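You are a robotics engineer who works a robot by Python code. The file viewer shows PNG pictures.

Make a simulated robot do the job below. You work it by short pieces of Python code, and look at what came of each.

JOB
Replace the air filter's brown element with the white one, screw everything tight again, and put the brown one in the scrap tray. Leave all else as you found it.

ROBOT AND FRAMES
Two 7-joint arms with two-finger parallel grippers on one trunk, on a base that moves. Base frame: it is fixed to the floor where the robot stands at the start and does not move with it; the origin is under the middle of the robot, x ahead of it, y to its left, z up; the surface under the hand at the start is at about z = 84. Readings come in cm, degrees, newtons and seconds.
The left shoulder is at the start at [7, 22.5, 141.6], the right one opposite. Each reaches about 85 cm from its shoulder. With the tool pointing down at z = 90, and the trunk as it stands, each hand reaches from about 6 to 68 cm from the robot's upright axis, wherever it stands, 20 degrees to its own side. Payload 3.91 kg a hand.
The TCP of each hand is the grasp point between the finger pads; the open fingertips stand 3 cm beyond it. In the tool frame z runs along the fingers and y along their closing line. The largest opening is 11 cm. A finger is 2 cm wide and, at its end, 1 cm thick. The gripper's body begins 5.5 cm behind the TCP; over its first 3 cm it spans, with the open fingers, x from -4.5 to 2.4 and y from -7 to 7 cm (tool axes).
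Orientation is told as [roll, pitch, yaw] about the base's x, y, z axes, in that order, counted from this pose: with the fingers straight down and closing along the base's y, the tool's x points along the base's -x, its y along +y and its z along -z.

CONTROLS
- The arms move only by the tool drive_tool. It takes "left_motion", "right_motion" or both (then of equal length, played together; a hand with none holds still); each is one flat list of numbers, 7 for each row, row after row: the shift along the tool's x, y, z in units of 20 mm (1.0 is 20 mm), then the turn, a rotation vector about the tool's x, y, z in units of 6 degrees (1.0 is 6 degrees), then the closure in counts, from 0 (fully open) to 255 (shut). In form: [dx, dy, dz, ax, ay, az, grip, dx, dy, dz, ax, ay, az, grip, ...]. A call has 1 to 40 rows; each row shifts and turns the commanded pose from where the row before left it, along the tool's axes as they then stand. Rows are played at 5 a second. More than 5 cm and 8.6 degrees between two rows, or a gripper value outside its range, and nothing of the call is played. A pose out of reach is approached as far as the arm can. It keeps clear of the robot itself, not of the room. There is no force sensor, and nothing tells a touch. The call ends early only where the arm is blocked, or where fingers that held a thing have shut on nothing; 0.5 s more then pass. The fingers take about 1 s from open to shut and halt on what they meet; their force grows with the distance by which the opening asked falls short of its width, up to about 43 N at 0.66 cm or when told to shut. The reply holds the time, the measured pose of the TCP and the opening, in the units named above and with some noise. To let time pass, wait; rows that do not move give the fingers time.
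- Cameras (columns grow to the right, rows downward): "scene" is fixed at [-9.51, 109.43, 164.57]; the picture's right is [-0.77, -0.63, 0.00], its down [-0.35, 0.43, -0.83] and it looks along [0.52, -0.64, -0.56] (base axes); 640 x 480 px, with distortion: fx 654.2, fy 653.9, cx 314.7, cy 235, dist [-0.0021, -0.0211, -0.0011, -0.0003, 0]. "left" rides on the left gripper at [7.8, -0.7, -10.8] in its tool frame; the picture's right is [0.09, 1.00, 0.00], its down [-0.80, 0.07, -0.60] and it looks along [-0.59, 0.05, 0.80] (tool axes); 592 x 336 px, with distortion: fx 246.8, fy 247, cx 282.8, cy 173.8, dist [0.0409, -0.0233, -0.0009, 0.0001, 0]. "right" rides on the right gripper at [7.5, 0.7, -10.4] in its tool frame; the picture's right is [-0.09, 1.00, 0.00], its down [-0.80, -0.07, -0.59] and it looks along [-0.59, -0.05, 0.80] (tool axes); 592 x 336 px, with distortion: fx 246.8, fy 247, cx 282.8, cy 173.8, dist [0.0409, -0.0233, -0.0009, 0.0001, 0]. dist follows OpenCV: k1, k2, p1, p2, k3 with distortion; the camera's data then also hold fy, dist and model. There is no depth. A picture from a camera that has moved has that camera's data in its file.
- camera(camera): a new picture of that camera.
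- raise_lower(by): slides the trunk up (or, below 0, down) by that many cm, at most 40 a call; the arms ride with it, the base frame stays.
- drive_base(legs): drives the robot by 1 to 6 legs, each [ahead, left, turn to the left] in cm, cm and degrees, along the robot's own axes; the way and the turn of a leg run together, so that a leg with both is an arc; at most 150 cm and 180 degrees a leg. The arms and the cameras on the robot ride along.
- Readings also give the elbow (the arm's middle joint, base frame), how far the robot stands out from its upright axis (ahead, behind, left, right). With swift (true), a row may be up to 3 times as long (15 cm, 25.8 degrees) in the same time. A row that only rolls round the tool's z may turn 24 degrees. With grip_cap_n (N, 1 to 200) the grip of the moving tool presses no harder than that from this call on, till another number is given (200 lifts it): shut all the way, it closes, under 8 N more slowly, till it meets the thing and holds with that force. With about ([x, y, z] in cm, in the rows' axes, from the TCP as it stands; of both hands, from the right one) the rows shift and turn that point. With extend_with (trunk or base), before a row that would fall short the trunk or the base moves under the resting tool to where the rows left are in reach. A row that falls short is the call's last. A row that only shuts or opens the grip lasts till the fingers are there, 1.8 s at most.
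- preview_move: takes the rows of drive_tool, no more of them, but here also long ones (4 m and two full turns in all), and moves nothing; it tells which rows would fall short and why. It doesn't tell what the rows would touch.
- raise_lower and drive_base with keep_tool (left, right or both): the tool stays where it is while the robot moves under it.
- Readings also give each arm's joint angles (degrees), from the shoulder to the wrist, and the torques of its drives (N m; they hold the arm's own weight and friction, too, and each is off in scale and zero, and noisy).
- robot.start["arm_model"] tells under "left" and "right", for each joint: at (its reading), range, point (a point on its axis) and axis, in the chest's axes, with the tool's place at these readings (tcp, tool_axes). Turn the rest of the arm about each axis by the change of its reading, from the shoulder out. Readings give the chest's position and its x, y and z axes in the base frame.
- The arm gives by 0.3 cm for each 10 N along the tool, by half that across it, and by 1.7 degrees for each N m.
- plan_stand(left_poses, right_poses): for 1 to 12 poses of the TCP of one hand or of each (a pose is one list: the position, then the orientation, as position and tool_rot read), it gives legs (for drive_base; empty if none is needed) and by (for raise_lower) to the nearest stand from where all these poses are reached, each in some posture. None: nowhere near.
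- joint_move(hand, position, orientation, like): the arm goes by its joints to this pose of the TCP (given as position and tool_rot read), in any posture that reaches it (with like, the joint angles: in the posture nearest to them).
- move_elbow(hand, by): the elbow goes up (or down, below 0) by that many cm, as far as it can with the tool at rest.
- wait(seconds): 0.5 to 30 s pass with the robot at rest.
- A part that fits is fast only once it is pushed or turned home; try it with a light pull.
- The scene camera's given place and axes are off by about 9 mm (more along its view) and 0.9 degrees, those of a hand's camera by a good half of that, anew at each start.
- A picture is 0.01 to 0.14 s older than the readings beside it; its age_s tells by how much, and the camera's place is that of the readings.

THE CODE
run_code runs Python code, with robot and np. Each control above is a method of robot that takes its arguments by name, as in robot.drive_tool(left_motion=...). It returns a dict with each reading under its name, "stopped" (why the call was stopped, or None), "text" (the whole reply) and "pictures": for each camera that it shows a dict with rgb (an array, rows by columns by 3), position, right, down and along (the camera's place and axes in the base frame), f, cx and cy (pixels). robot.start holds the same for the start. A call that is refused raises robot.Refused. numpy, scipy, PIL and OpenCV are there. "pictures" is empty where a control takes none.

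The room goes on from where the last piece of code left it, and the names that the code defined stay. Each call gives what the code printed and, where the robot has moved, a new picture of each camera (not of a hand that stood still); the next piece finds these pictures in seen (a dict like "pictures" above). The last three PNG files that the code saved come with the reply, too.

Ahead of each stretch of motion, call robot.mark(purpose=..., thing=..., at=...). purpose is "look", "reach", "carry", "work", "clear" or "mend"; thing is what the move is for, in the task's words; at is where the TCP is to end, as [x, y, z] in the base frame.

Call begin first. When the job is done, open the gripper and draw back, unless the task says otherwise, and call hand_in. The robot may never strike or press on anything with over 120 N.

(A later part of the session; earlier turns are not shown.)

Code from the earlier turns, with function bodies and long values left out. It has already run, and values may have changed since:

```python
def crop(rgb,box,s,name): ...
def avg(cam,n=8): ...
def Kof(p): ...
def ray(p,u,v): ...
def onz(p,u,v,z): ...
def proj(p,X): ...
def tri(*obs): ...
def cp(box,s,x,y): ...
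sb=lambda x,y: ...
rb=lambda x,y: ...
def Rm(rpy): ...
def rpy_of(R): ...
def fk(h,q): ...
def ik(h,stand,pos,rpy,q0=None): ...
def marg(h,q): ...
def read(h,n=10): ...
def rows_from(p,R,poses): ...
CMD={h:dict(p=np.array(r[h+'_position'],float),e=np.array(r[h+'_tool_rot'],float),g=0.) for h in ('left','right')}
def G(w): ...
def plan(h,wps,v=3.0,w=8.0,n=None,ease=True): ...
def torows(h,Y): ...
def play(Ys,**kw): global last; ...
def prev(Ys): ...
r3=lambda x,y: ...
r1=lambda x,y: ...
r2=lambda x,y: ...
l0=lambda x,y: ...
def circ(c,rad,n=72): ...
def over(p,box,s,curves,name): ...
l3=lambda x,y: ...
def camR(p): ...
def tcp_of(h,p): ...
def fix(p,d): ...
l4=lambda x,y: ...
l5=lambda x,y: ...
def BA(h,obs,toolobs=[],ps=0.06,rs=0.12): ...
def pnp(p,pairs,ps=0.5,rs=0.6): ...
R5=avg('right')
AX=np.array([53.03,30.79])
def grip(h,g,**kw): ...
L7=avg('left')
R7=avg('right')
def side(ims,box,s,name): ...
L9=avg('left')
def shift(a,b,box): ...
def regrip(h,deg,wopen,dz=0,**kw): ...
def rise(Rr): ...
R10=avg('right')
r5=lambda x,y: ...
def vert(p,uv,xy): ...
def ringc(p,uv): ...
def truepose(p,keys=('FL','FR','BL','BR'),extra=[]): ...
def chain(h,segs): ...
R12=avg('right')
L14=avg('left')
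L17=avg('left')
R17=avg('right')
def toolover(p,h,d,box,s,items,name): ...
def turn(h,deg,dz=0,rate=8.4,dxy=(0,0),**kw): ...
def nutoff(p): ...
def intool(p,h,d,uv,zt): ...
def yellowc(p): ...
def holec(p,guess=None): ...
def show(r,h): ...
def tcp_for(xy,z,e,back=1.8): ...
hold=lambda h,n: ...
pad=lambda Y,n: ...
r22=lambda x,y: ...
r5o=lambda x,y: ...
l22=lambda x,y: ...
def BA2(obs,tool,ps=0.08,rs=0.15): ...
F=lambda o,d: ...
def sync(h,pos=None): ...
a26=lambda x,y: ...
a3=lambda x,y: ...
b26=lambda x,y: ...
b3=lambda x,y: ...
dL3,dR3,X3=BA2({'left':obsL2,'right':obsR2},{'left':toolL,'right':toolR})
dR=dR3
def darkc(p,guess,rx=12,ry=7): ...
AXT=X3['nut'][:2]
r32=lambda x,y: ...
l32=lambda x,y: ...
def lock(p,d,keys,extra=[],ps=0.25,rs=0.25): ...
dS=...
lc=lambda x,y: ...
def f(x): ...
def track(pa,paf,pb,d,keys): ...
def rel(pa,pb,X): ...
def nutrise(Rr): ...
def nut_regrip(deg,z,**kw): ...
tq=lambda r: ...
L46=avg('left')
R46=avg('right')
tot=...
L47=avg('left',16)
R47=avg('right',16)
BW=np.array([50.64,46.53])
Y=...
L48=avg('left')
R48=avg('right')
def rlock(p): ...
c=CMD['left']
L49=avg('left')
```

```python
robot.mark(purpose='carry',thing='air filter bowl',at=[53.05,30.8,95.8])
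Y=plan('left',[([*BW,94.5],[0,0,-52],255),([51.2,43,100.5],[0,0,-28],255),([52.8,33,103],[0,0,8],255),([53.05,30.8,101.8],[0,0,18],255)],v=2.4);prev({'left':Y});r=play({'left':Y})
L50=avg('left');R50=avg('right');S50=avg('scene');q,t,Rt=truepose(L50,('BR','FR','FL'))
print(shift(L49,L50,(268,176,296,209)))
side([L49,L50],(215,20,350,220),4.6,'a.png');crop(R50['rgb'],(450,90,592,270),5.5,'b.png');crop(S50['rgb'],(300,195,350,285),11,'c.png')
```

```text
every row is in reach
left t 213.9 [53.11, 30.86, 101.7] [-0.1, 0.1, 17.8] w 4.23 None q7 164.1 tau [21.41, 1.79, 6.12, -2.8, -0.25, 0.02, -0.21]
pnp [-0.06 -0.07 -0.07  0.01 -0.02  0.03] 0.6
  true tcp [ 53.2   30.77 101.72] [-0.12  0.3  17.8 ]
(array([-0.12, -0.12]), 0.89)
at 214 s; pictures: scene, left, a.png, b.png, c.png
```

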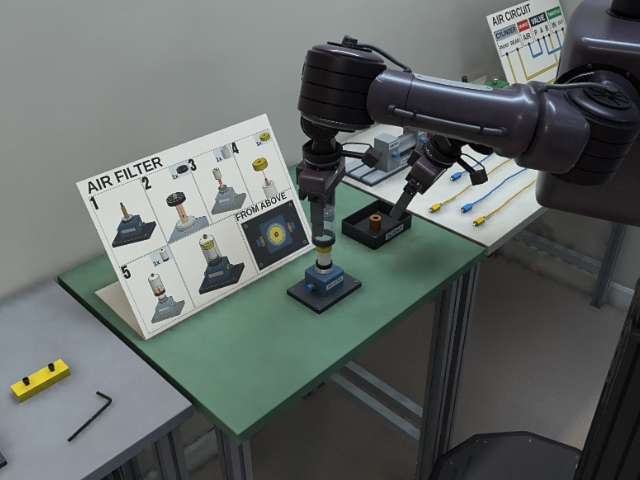

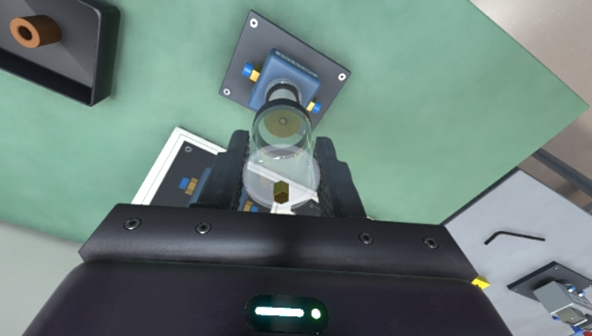

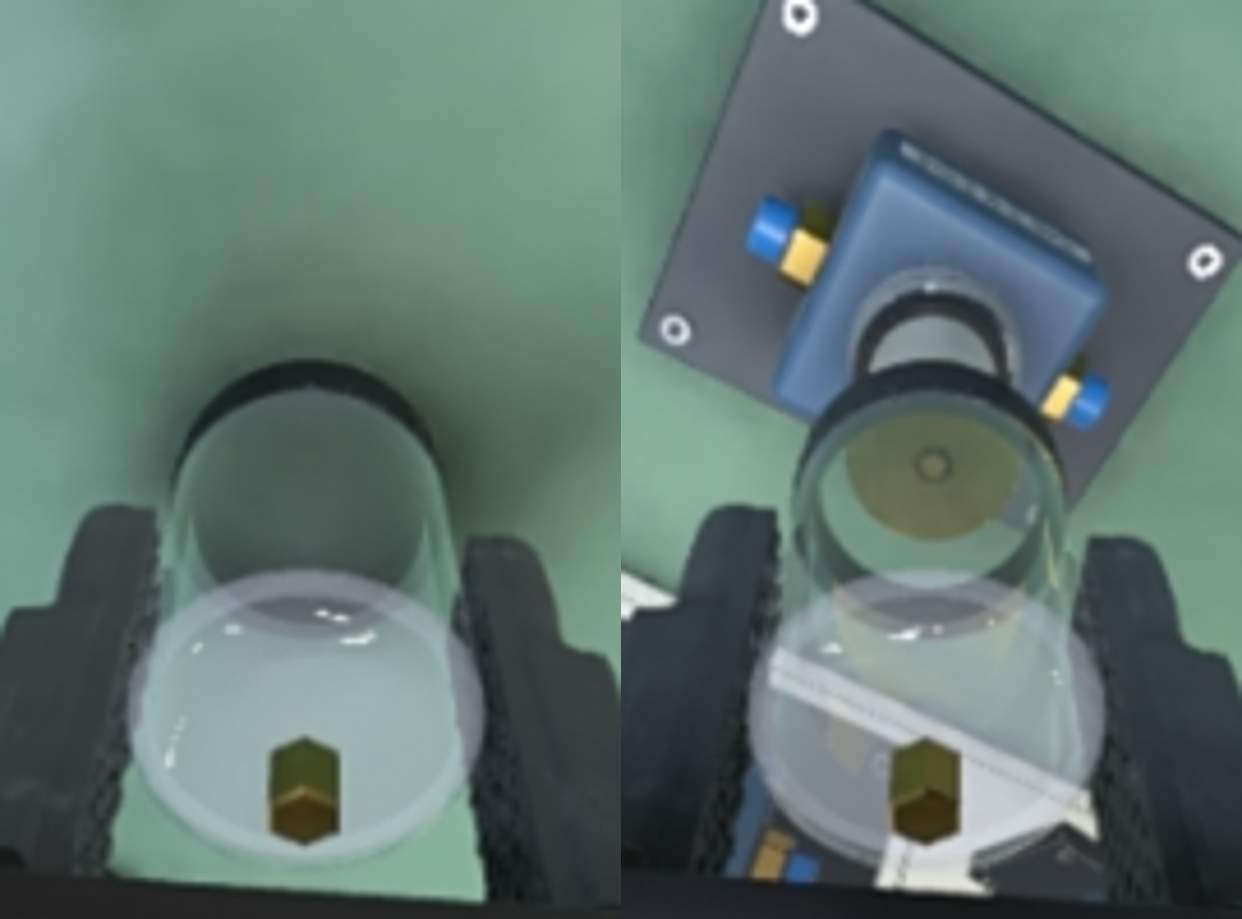

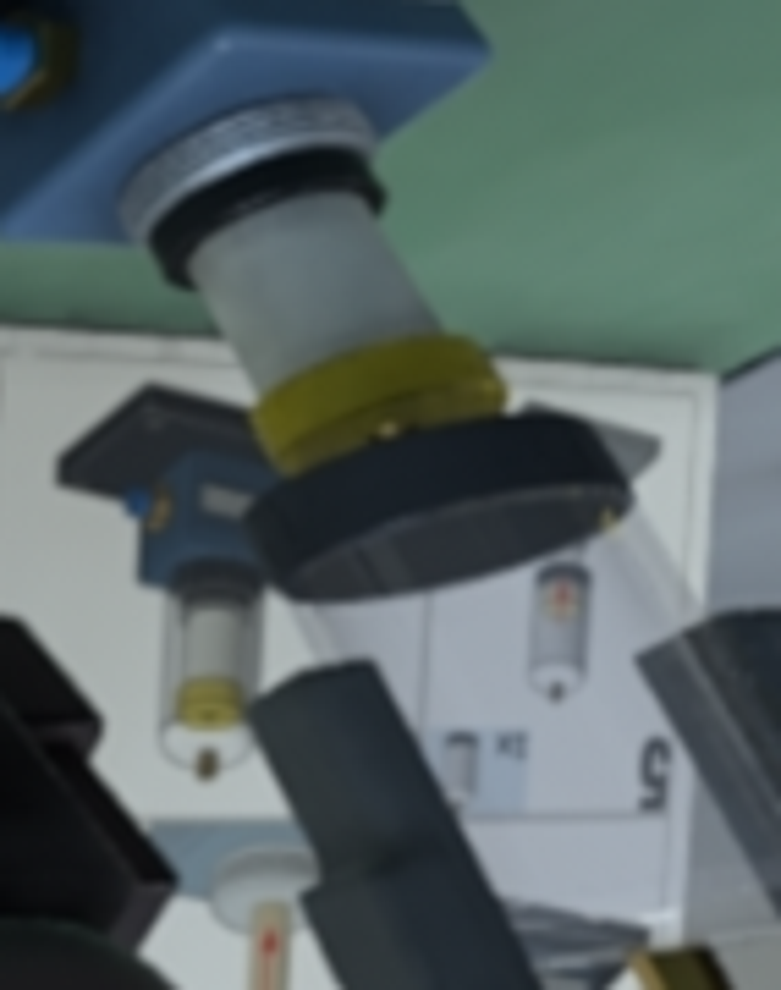

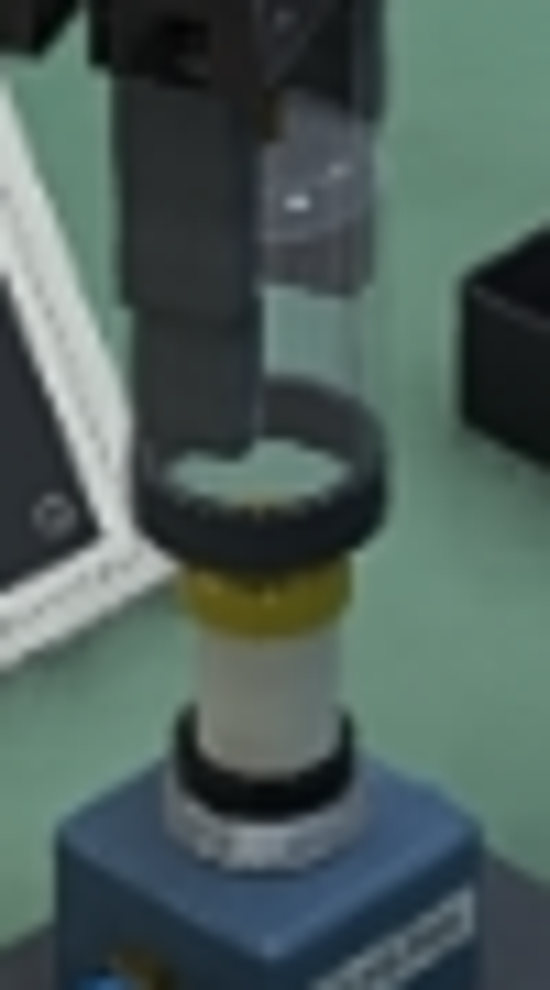

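```python
CMD['left']['p']=np.array([53.17,30.79,101.72])
r=play({'left':plan('left',[([53.06,30.8,101.2],[0,0,18],255),([53.06,30.8,96.65],[0,0,18],255)],v=1.0)})
L51=avg('left');R51=avg('right');S51=avg('scene');q,t,Rt=truepose(L51,('BR','FR','FL'))
print(shift(L50,L51,(268,176,296,209)))
side([L9,L51],(215,20,350,220),4.6,'a.png')
zb=t[2]-5.95
cs=[circ([*AXT,zb],2.22),circ([*AXT,zb+1.1],2.22),circ([*AXT,89.25],1.73),circ([*AXT,90.0],1.73)]
over(rlock(R51),(450,90,550,190),10,cs,'b.png');over(fix(S51,dS),(300,235,350,290),16,cs,'c.png')
```

```text
left t 215.7 [52.77, 30.83, 96.65] [0.2, 0.1, 18.0] w 4.23 None q7 163.7 tau [21.92, 1.75, 5.91, -2.18, -0.18, -0.04, -0.14]
pnp [-0.12  0.07 -0.15  0.   -0.01  0.01] 0.8
  true tcp [52.9  30.83 96.75] [-0.09  0.21 18.01]
(array([ 0.25, -0.12]), 0.88)
pnp [ 0.03  0.03 -0.13 -0.    0.02  0.02] 0.7
at 216 s; pictures: scene, left, a.png, b.png, c.png
```

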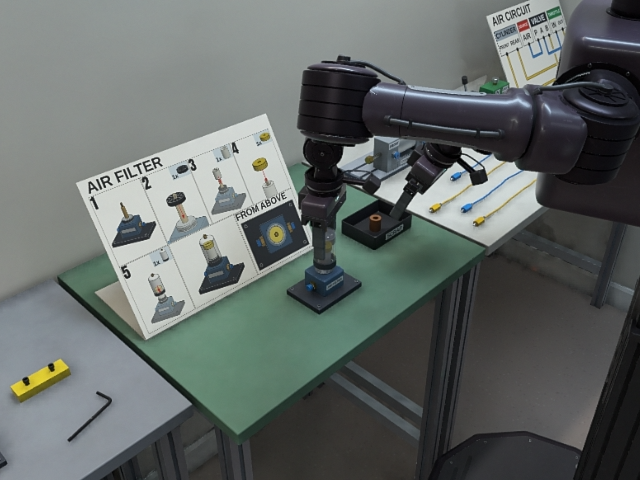

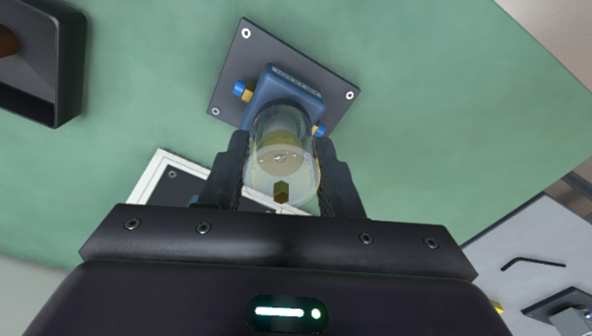

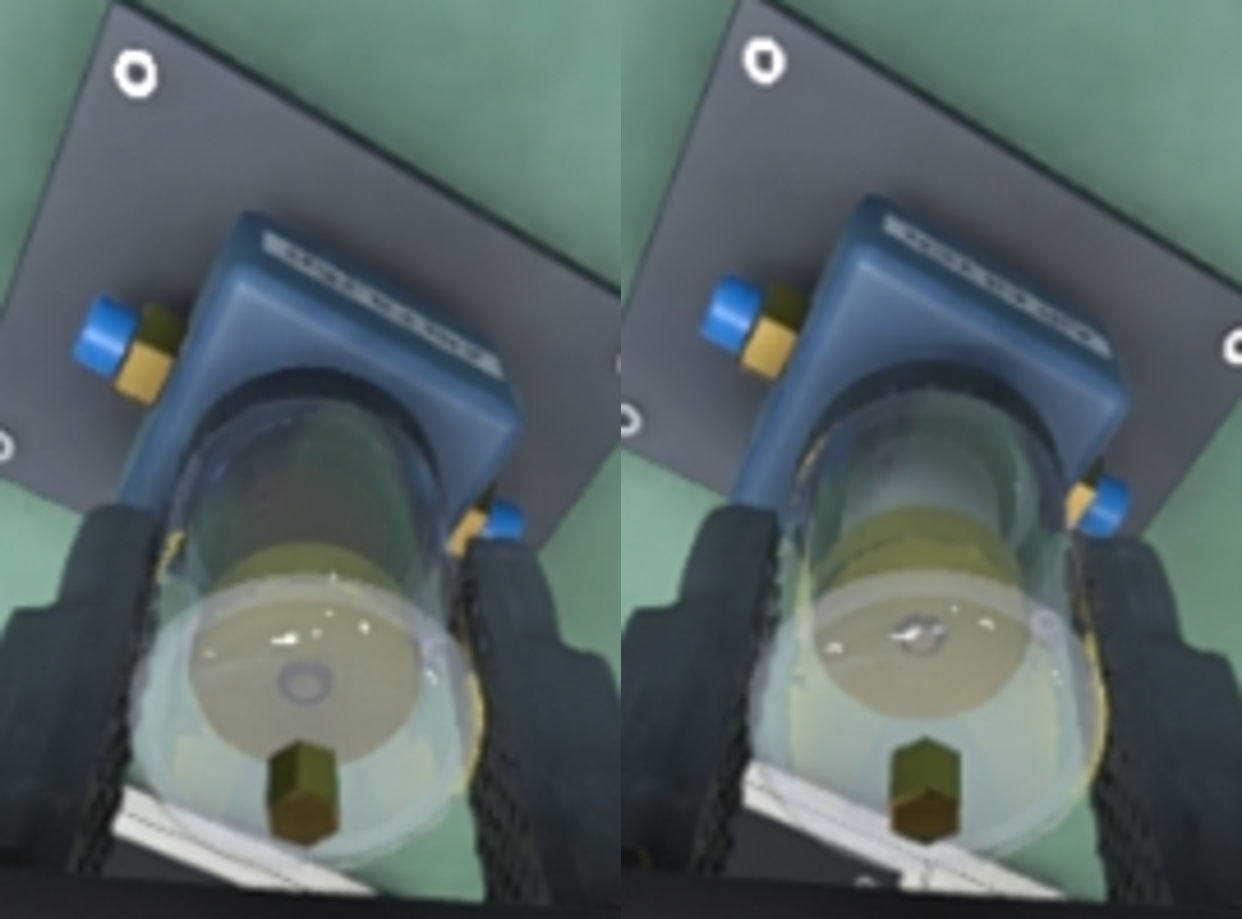

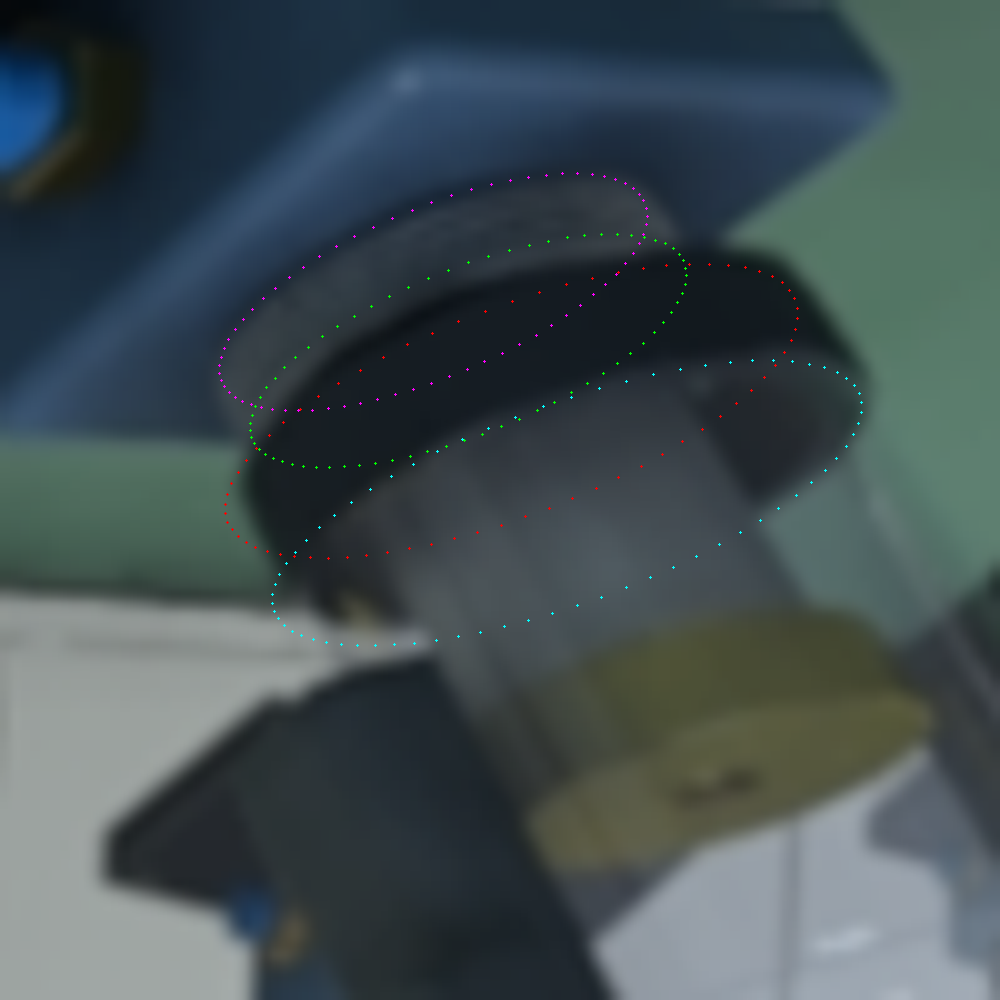

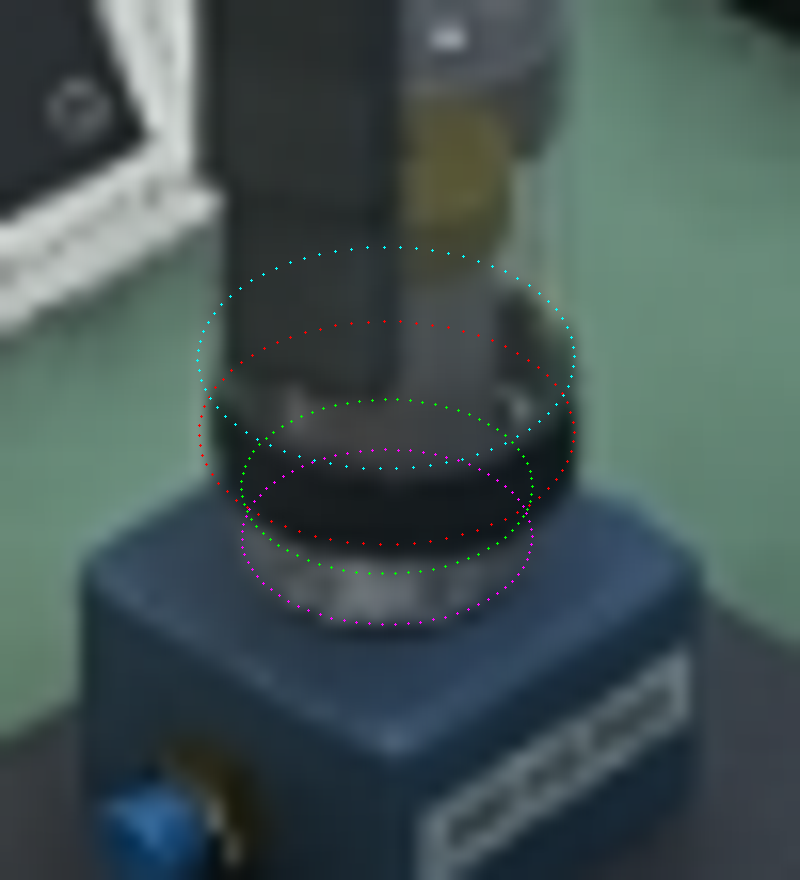

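```python
CMD['left']['p']=np.array([52.92,30.83,96.75])
r=play({'left':np.array([np.r_[53.05,30.79,z,0,0,18,255] for z in (96.65,96.4,96.2,96.0,95.85)])})
L52=avg('left');R52=avg('right');q,t,Rt=truepose(L52,('BR','FR','FL'))
print(shift(L50,L52,(268,176,296,209)))
def nipz(p):
    s,q=shift(R7,p,(522,180,544,199));return vert(rlock(p),np.array([533,189.5])+s,AXT),q
print(nipz(R7),nipz(R10),nipz(R52))
side([L9,L52],(215,20,350,220),4.6,'a.png');side([R10,R52],(450,90,570,220),6,'b.png')
```

```text
left t 216.9 [53.03, 30.77, 95.9] [0.2, 0.1, 18.0] w 4.23 None q7 163.3 tau [20.31, 1.85, 5.91, -1.81, 0.26, -0.07, -0.17]
pnp [-0.05  0.04 -0.12  0.    0.   -0.02] 0.4
  true tcp [53.09 30.77 95.95] [ 0.04  0.24 17.94]
(array([ 0.25, -0.25]), 0.85)
pnp [-0.    0.07 -0.08 -0.    0.04  0.02] 0.8
pnp [0.09 0.02 0.01 0.02 0.04 0.03] 0.6
pnp [ 0.02  0.04 -0.13 -0.01  0.02  0.03] 0.5
(array([53.08, 30.83, 97.01]), 1.0) (array([53.05, 30.86, 97.56]), 0.96) (array([53.07, 30.84, 97.55]), 0.93)
at 217 s; pictures: scene, left, a.png, b.png
```

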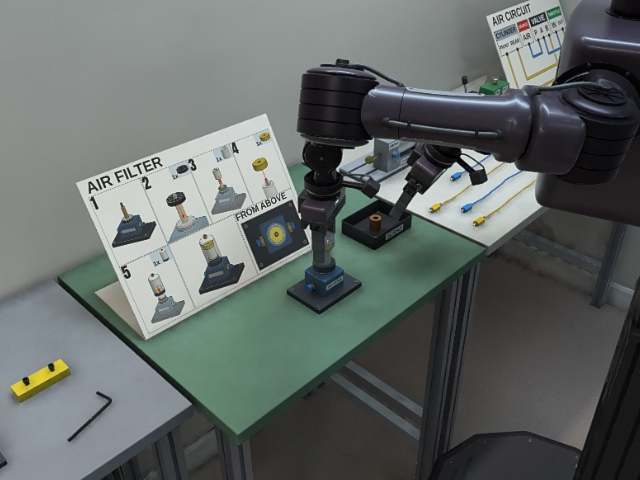

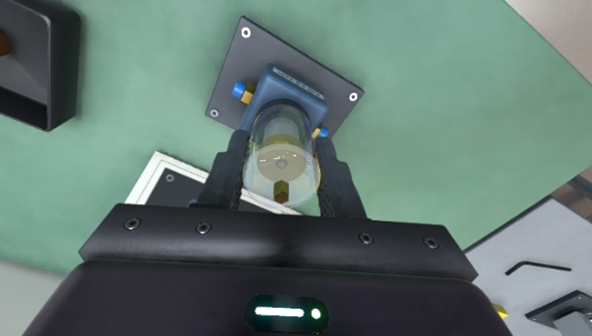

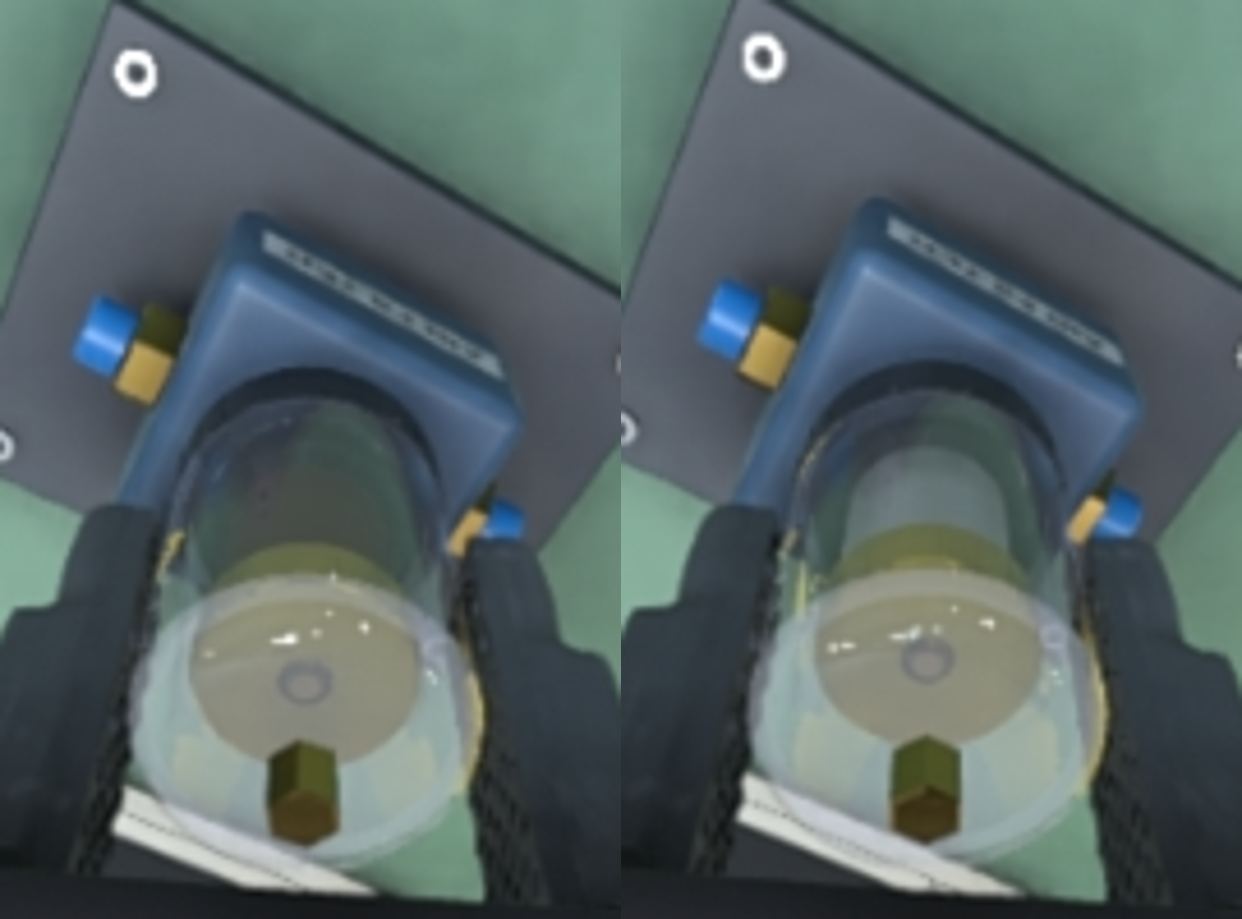

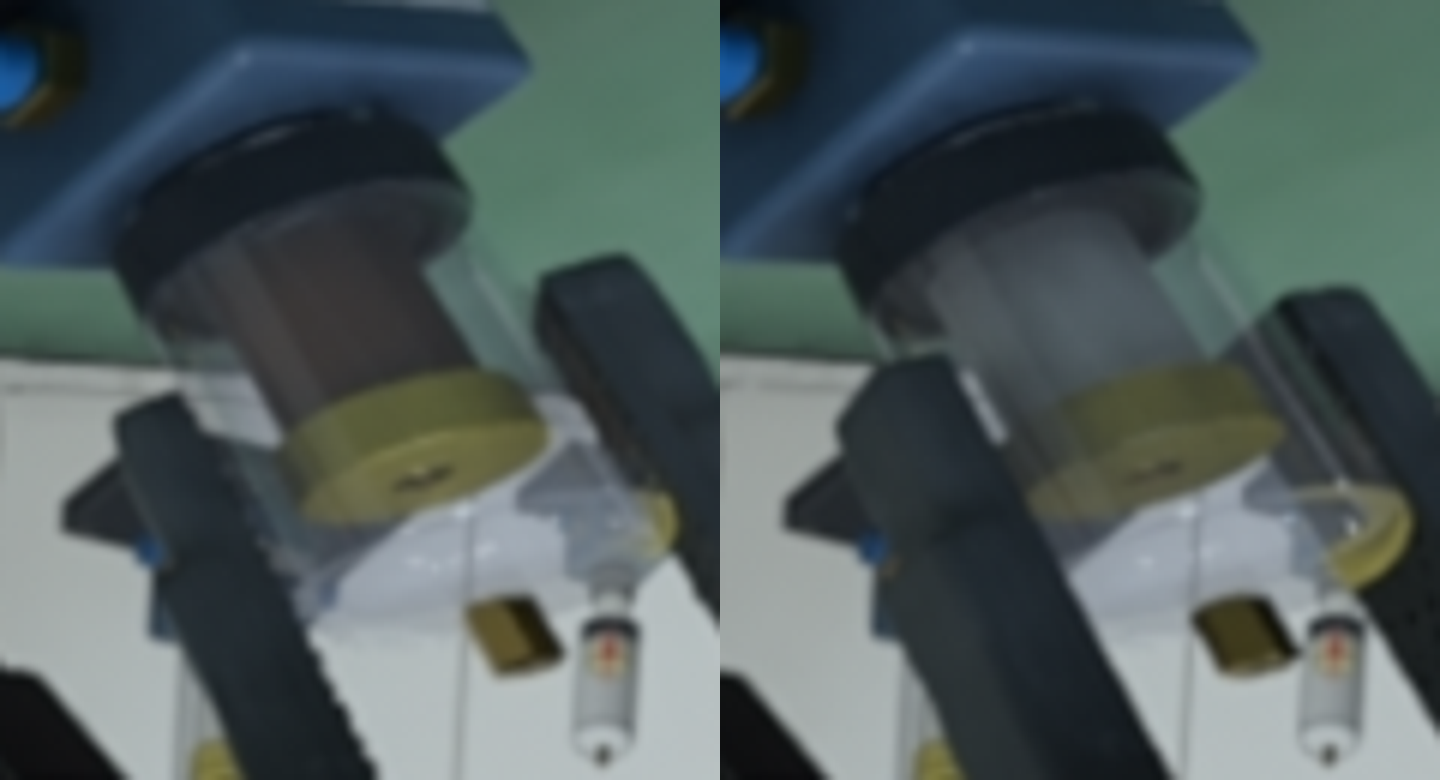

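```python
robot.mark(purpose='work',thing='air filter bowl (screw on)',at=[53.05,30.79,95.3])
r=turn('left',-334,-0.26,rate=14)
L53=avg('left');R53=avg('right');q,t,Rt=truepose(L53,('BR','FR','FL'));print(nipz(R53),tq(r))
side([L7,L53],(215,20,350,220),4.6,'a.png');side([R7,R53],(450,90,570,220),6,'b.png')
```

```text
left t 222.3 [53.03, 30.72, 95.65] [0.1, 0.0, 43.6] w 4.23 None q7 -163.7 tau [19.18, 1.22, 3.9, -2.68, 0.01, 0.18, -0.21]
pnp [-0.03  0.03 -0.18  0.    0.01 -0.02] 0.5
  true tcp [53.09 30.8  95.77] [-0.07  0.2  43.53]
pnp [ 0.02  0.04 -0.15  0.    0.02  0.03] 0.9
(array([53.06, 30.84, 97.39]), 0.98) -0.05
at 222 s; pictures: scene, left, a.png, b.png
```

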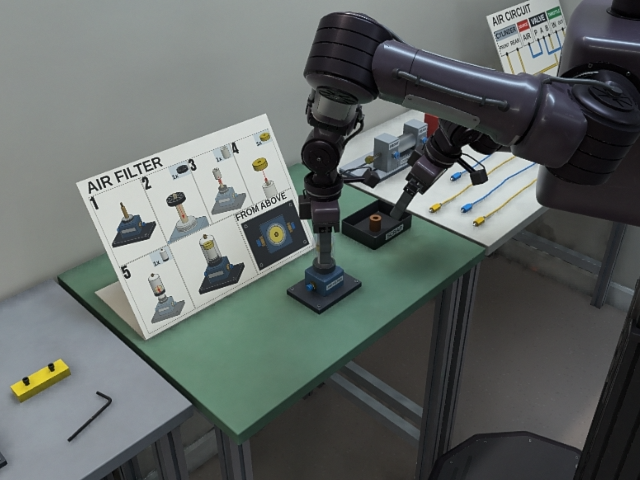

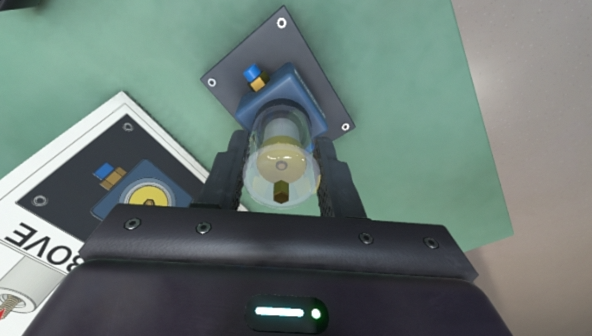

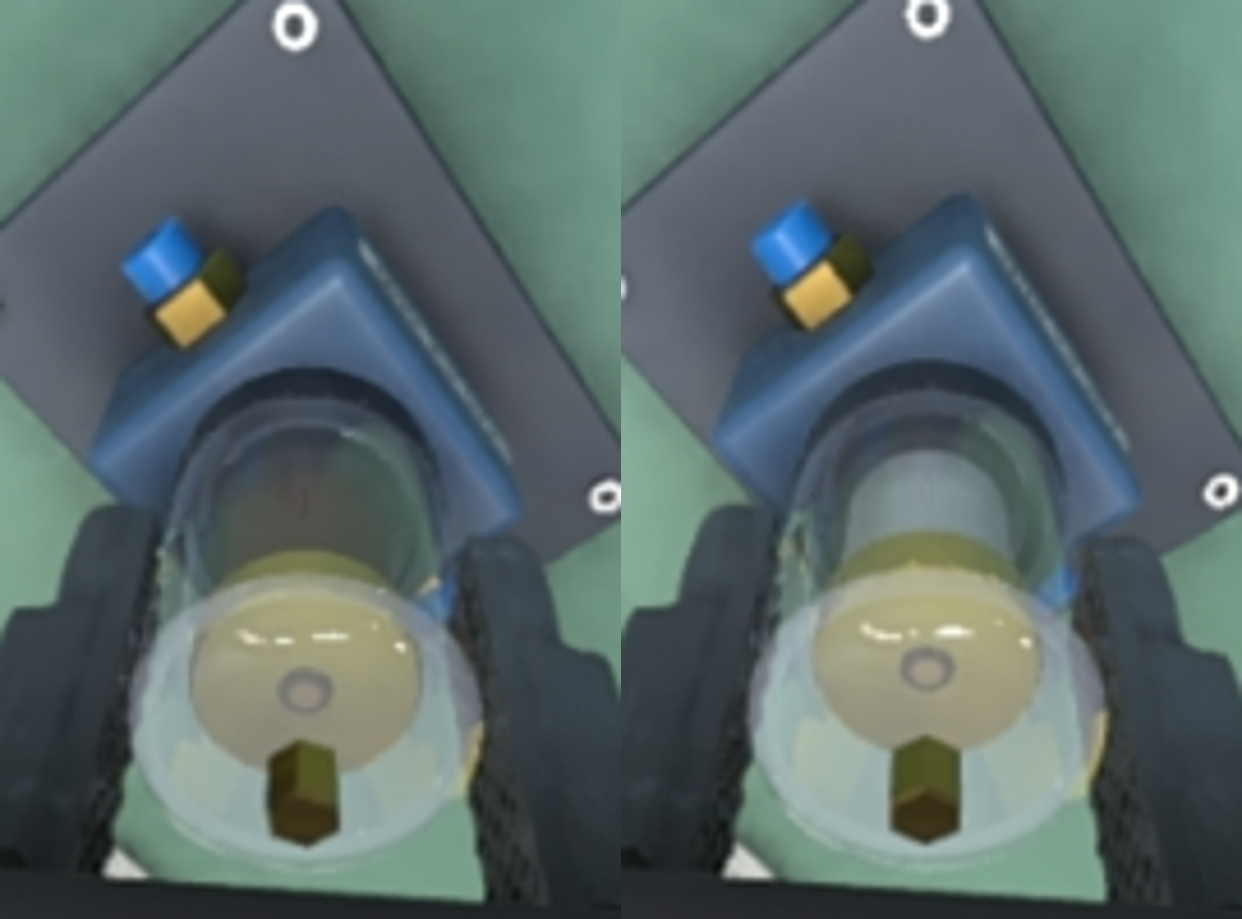

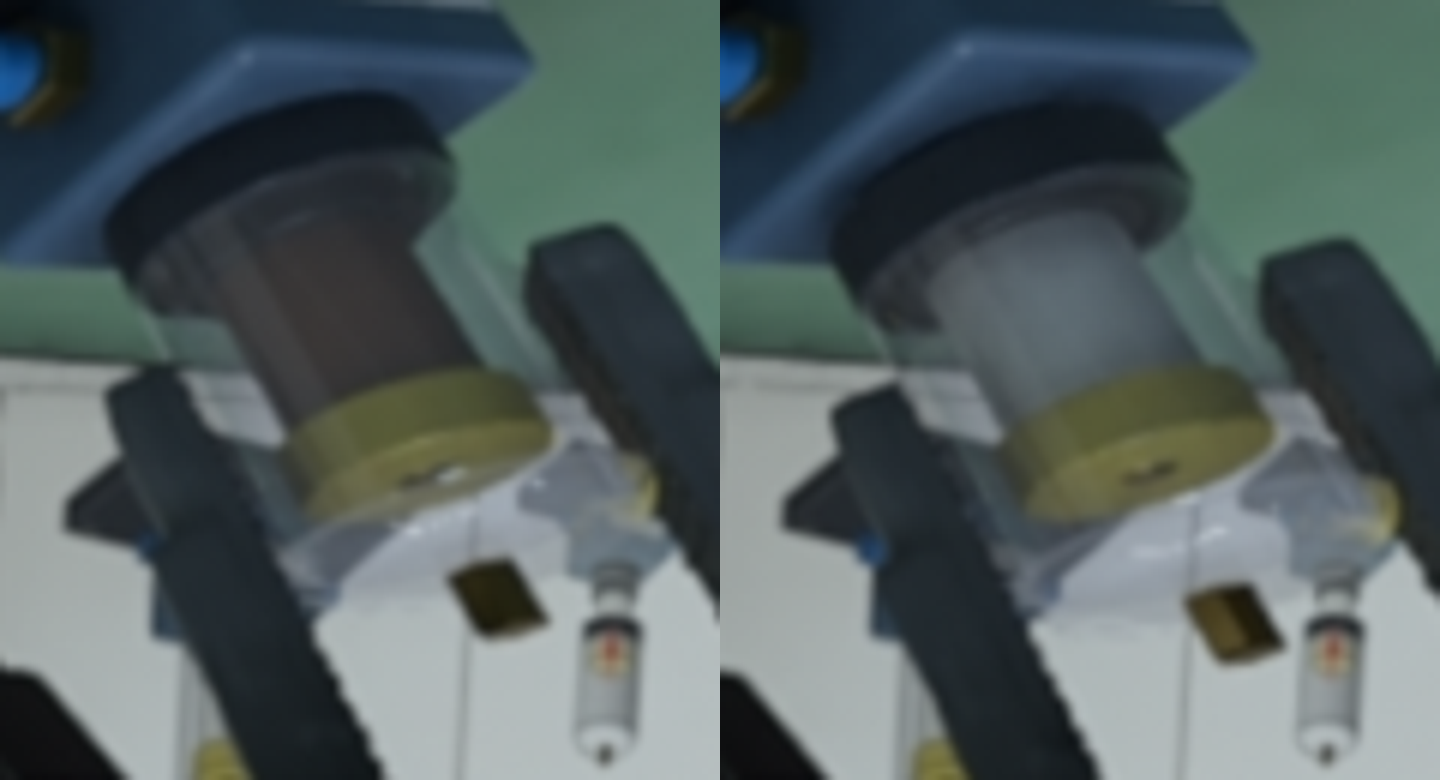

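```python
def bowl_regrip(deg,z,**kw):
    h='left';s=np.sign(deg);grip(h,G(5.6));turn(h,deg-6*s,z-CMD[h]['p'][2],rate=23)
    q,t,Rt=truepose(avg(h,4),('BR','FR','FL'));A=np.array([53.05,30.79]);d=A-t[:2];assert np.linalg.norm(d)<0.5
    CMD[h]['p'][:2]=A-0.8*d
    play({h:np.array([np.r_[A,z,CMD[h]['e']+[0,0,6*s],G(5.6)],np.r_[A,z,CMD[h]['e']+[0,0,6*s],255]])},**kw)
bowl_regrip(334,95.59);r=turn('left',-334,-0.2,rate=18);R54=avg('right');z54=nipz(R54);print(z54,tq(r))
if abs(tq(r))<0.15 and z54[0][2]>97.14:
    bowl_regrip(334,95.39);r=turn('left',-262,-0.16,rate=18);tot=334*2+262;print(tot,tq(r))
    for st in (24,24,24):
        if abs(tq(r))>0.15: break
        r=turn('left',-st,-0.013);tot+=st;print('total',tot,'torque',tq(r))
L55=avg('left');R55=avg('right');print(nipz(R55))
side([L7,L55],(215,20,350,220),4.6,'a.png');side([R7,R55],(450,90,570,220),6,'b.png')
```

```text
left t 223.0 [52.88, 30.8, 95.53] [0.1, 0.2, 43.9] w 5.65 None q7 -163.2 tau [20.62, 2.0, 4.74, -3.79, -0.18, -0.03, -0.18]
left t 226.7 [53.06, 30.69, 95.39] [0.0, -0.1, 11.9] w 5.65 None q7 154.2 tau [21.99, 1.57, 6.15, -1.37, -0.21, 0.05, -0.23]
pnp [-0.04  0.23 -0.1  -0.01  0.01 -0.02] 0.5
  true tcp [53.07 30.66 95.55] [-0.09  0.17 11.85]
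left t 228.4 [53.03, 30.79, 95.48] [-0.1, 0.1, 17.8] w 4.24 None q7 159.3 tau [20.25, 1.75, 5.45, -1.52, -0.34, -0.07, -0.18]
left t 232.9 [53.02, 30.85, 95.3] [0.0, 0.1, 43.7] w 4.24 None q7 -163.6 tau [23.2, 1.97, 4.94, -4.11, -0.5, 0.06, -0.13]
pnp [ 0.01  0.05 -0.14  0.    0.03  0.01] 0.6
(array([53.08, 30.83, 97.19]), 0.94) 0.03
left t 234.0 [53.18, 30.91, 95.43] [0.1, 0.1, 43.7] w 5.62 None q7 -163.6 tau [20.6, 1.34, 4.75, -4.06, -0.13, 0.01, -0.12]
left t 237.6 [52.94, 30.81, 95.39] [0.1, 0.2, 11.9] w 5.62 None q7 154.1 tau [21.08, 1.15, 5.92, -1.98, -0.23, 0.01, -0.21]
pnp [-0.04  0.14 -0.02 -0.01  0.   -0.02] 0.2
  true tcp [53.03 30.8  95.47] [ 0.11  0.39 11.9 ]
left t 238.7 [52.97, 30.76, 95.35] [0.1, -0.3, 17.9] w 4.23 None q7 159.9 tau [21.27, 1.85, 5.3, -1.79, -0.88, 0.04, -0.13]
left t 242.3 [52.96, 30.83, 95.16] [0.2, -0.2, 115.6] w 4.23 None q7 -93.9 tau [23.13, 2.02, 4.3, -4.47, -0.51, -0.3, -0.19]
930 -0.03
left t 243.4 [52.96, 30.82, 95.15] [0.0, -0.1, 91.7] w 4.23 None q7 -117.1 tau [20.59, 1.51, 4.05, -3.41, -0.2, -0.04, -0.2]
total 954 torque -0.04
left t 244.6 [52.95, 30.83, 95.14] [0.0, -0.2, 67.7] w 4.23 None q7 -141.0 tau [21.44, 1.94, 3.82, -2.89, -0.67, 0.13, -0.24]
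total 978 torque -0.08
left t 245.7 [52.96, 30.82, 95.12] [0.1, -0.1, 43.7] w 4.23 None q7 -162.8 tau [20.51, 1.9, 3.78, -3.25, -0.32, 0.02, -0.22]
total 1002 torque -0.06
pnp [ 0.03  0.05 -0.13  0.01  0.03  0.03] 0.7
(array([53.05, 30.85, 97.01]), 0.96)
at 246 s; pictures: scene, left, a.png, b.png
```

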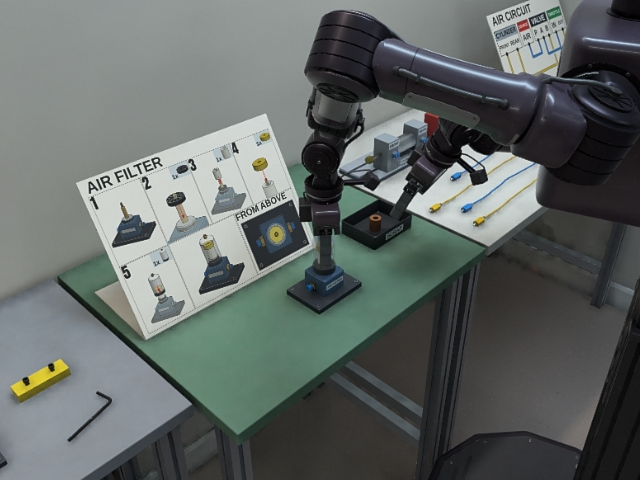

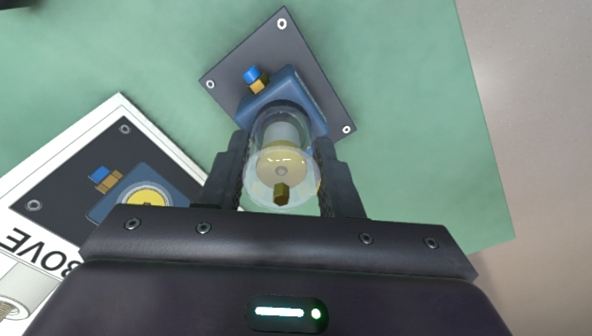

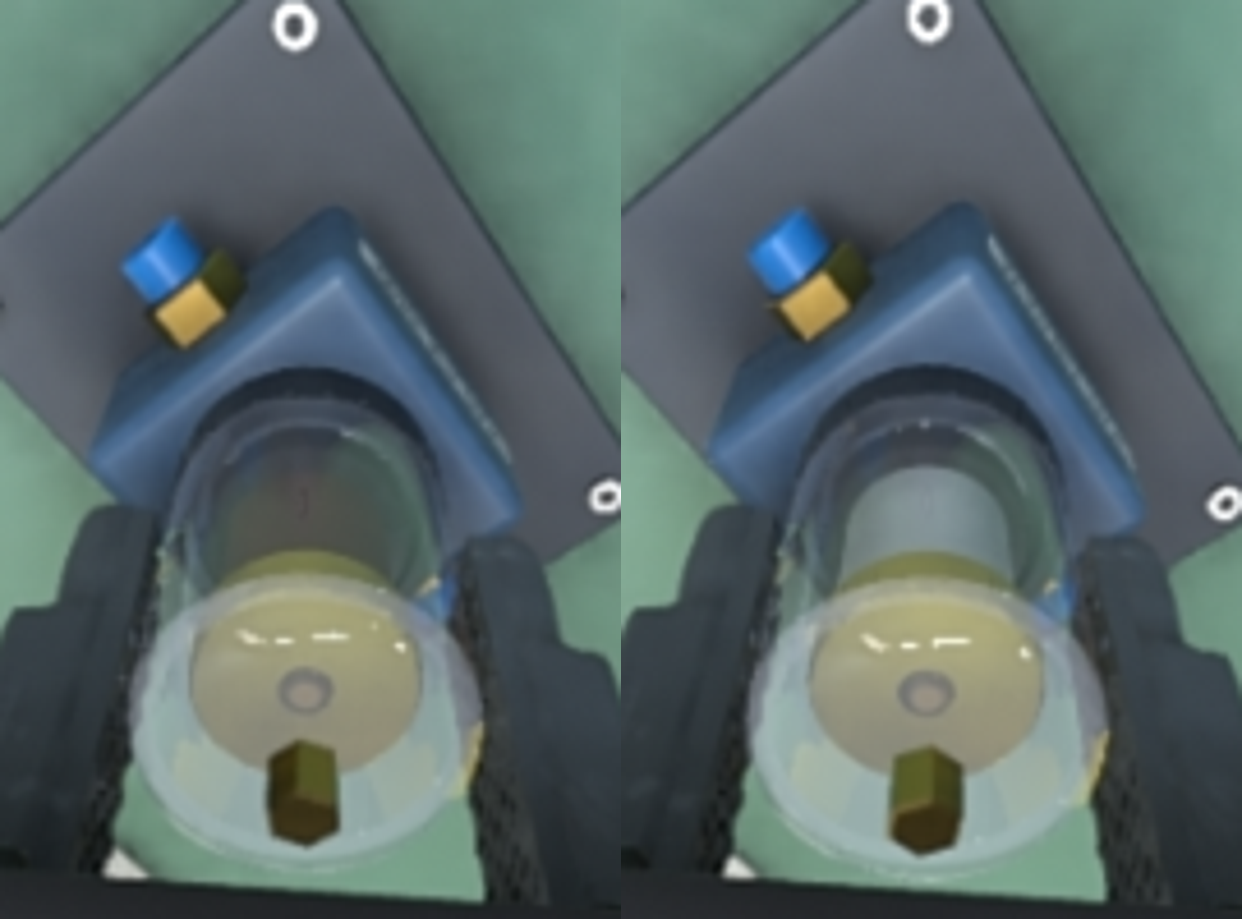

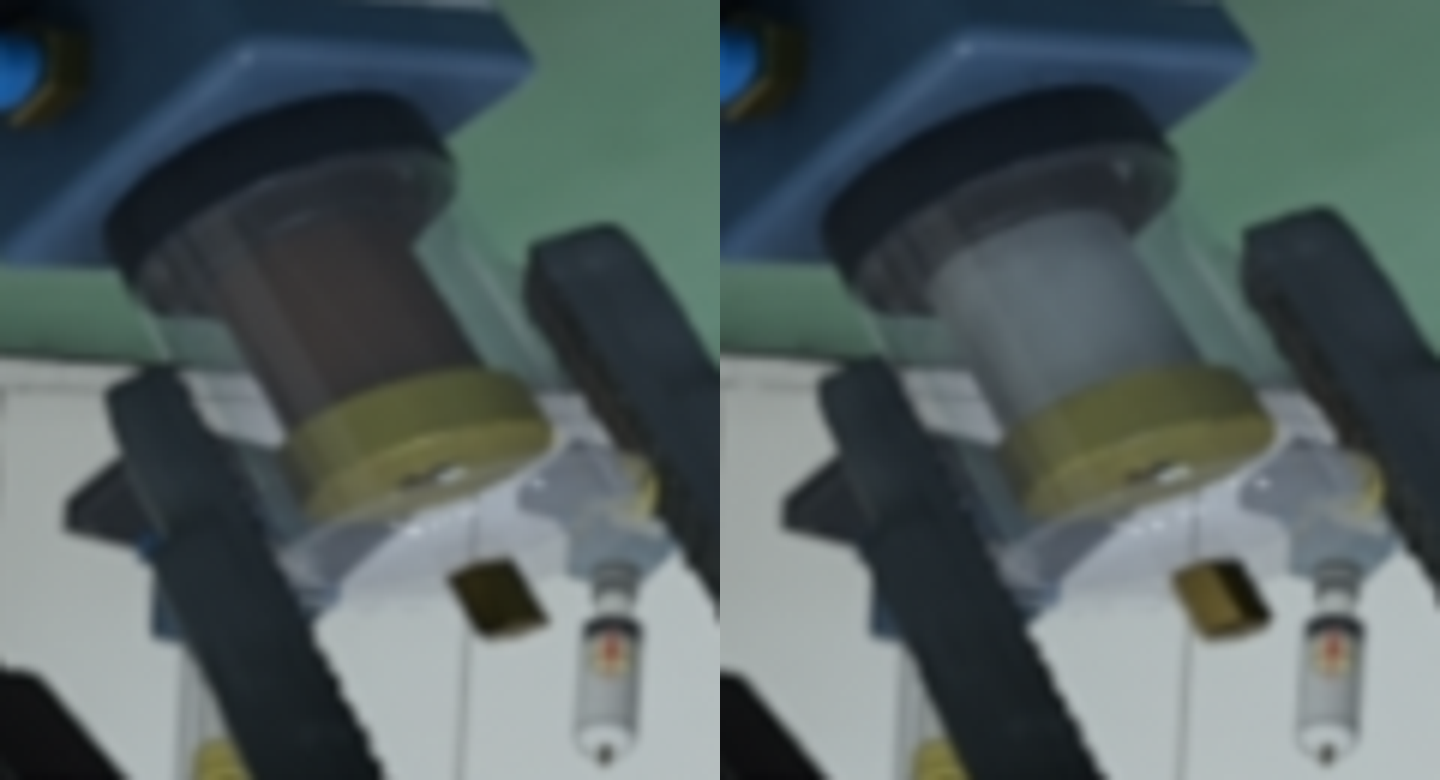

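```python
grip('left',G(5.6));turn('left',168,0,rate=23)
q,t,Rt=truepose(avg('left',4),('FL','BL','BR'));A=np.array([53.05,30.79]);d=A-t[:2];assert np.linalg.norm(d)<0.5
CMD['left']['p'][:2]=A-0.8*d;e=CMD['left']['e']+[0,0,6];z=CMD['left']['p'][2]
play({'left':np.array([np.r_[A,z,e,G(5.6)],np.r_[A,z,e,255]])},grip_cap_n=200)
st=24;used=0;nhi=0
while used+st<=172:
    r=turn('left',-st,-st*0.0005);tot+=st;used+=st;print('total',tot,'torque',tq(r))
    if abs(tq(r))>0.15: st=8;nhi+=1
    else: st=16
    if abs(tq(r))>0.7 or nhi>=4 or r['stopped']: break
L56=avg('left');R56=avg('right');print(nipz(R56))
side([L7,L56],(215,20,350,220),4.6,'a.png');side([R7,R56],(450,90,570,220),6,'b.png')
```

```text
left t 246.4 [52.95, 30.85, 95.03] [0.2, -0.1, 43.7] w 5.64 None q7 -162.8 tau [20.82, 1.35, 4.78, -4.07, -0.16, 0.01, -0.19]
left t 248.7 [52.97, 30.93, 95.31] [0.0, 0.2, -148.0] w 5.64 None q7 -5.3 tau [20.84, 1.65, 6.1, -1.4, -0.09, 0.06, -0.17]
pnp [-0.04  0.03 -0.08 -0.   -0.    0.01] 0.1
  true tcp [52.91 30.93 95.26] [   0.01    0.32 -148.05]
left t 250.1 [53.09, 30.88, 95.04] [-0.1, -0.1, -142.1] w 4.21 None q7 0.1 tau [21.82, 1.66, 6.7, -1.74, 0.11, 0.09, -0.21]
left t 251.3 [53.11, 30.85, 95.03] [-0.1, 0.0, -166.2] w 4.21 None q7 -22.3 tau [21.77, 0.45, 6.33, -1.5, 0.15, 0.28, -0.21]
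total 1026 torque -0.05
left t 252.2 [53.11, 30.83, 95.02] [-0.1, -0.1, 177.8] w 4.21 None q7 -37.6 tau [23.13, 1.99, 6.09, -2.89, -0.05, -0.23, -0.26]
total 1042 torque -0.1
left t 253.1 [53.03, 30.8, 95.06] [-0.1, -0.2, 161.9] w 4.21 None q7 -52.7 tau [22.78, 1.97, 5.52, -2.62, -0.27, -0.07, -0.32]
total 1058 torque -0.16
left t 253.6 [53.03, 30.79, 95.05] [-0.1, 0.0, 154.2] w 4.21 None q7 -59.8 tau [22.03, 1.21, 5.02, -2.19, -0.4, 0.02, -0.4]
total 1066 torque -0.24
left t 254.4 [53.02, 30.78, 95.05] [-0.1, 0.0, 146.3] w 4.21 None q7 -66.9 tau [21.33, 0.51, 5.35, -2.64, 0.13, -0.06, -0.53]
total 1074 torque -0.37
left t 254.9 [53.03, 30.77, 95.04] [0.0, -0.1, 139.2] w 4.21 None q7 -73.6 tau [20.23, 1.15, 5.02, -1.84, -0.18, -0.05, -0.81]
total 1082 torque -0.65
pnp [ 0.02  0.04 -0.12 -0.01  0.02  0.02] 0.6
(array([53.66, 30.33, 96.99]), 0.4)
at 255 s; pictures: scene, left, a.png, b.png
```

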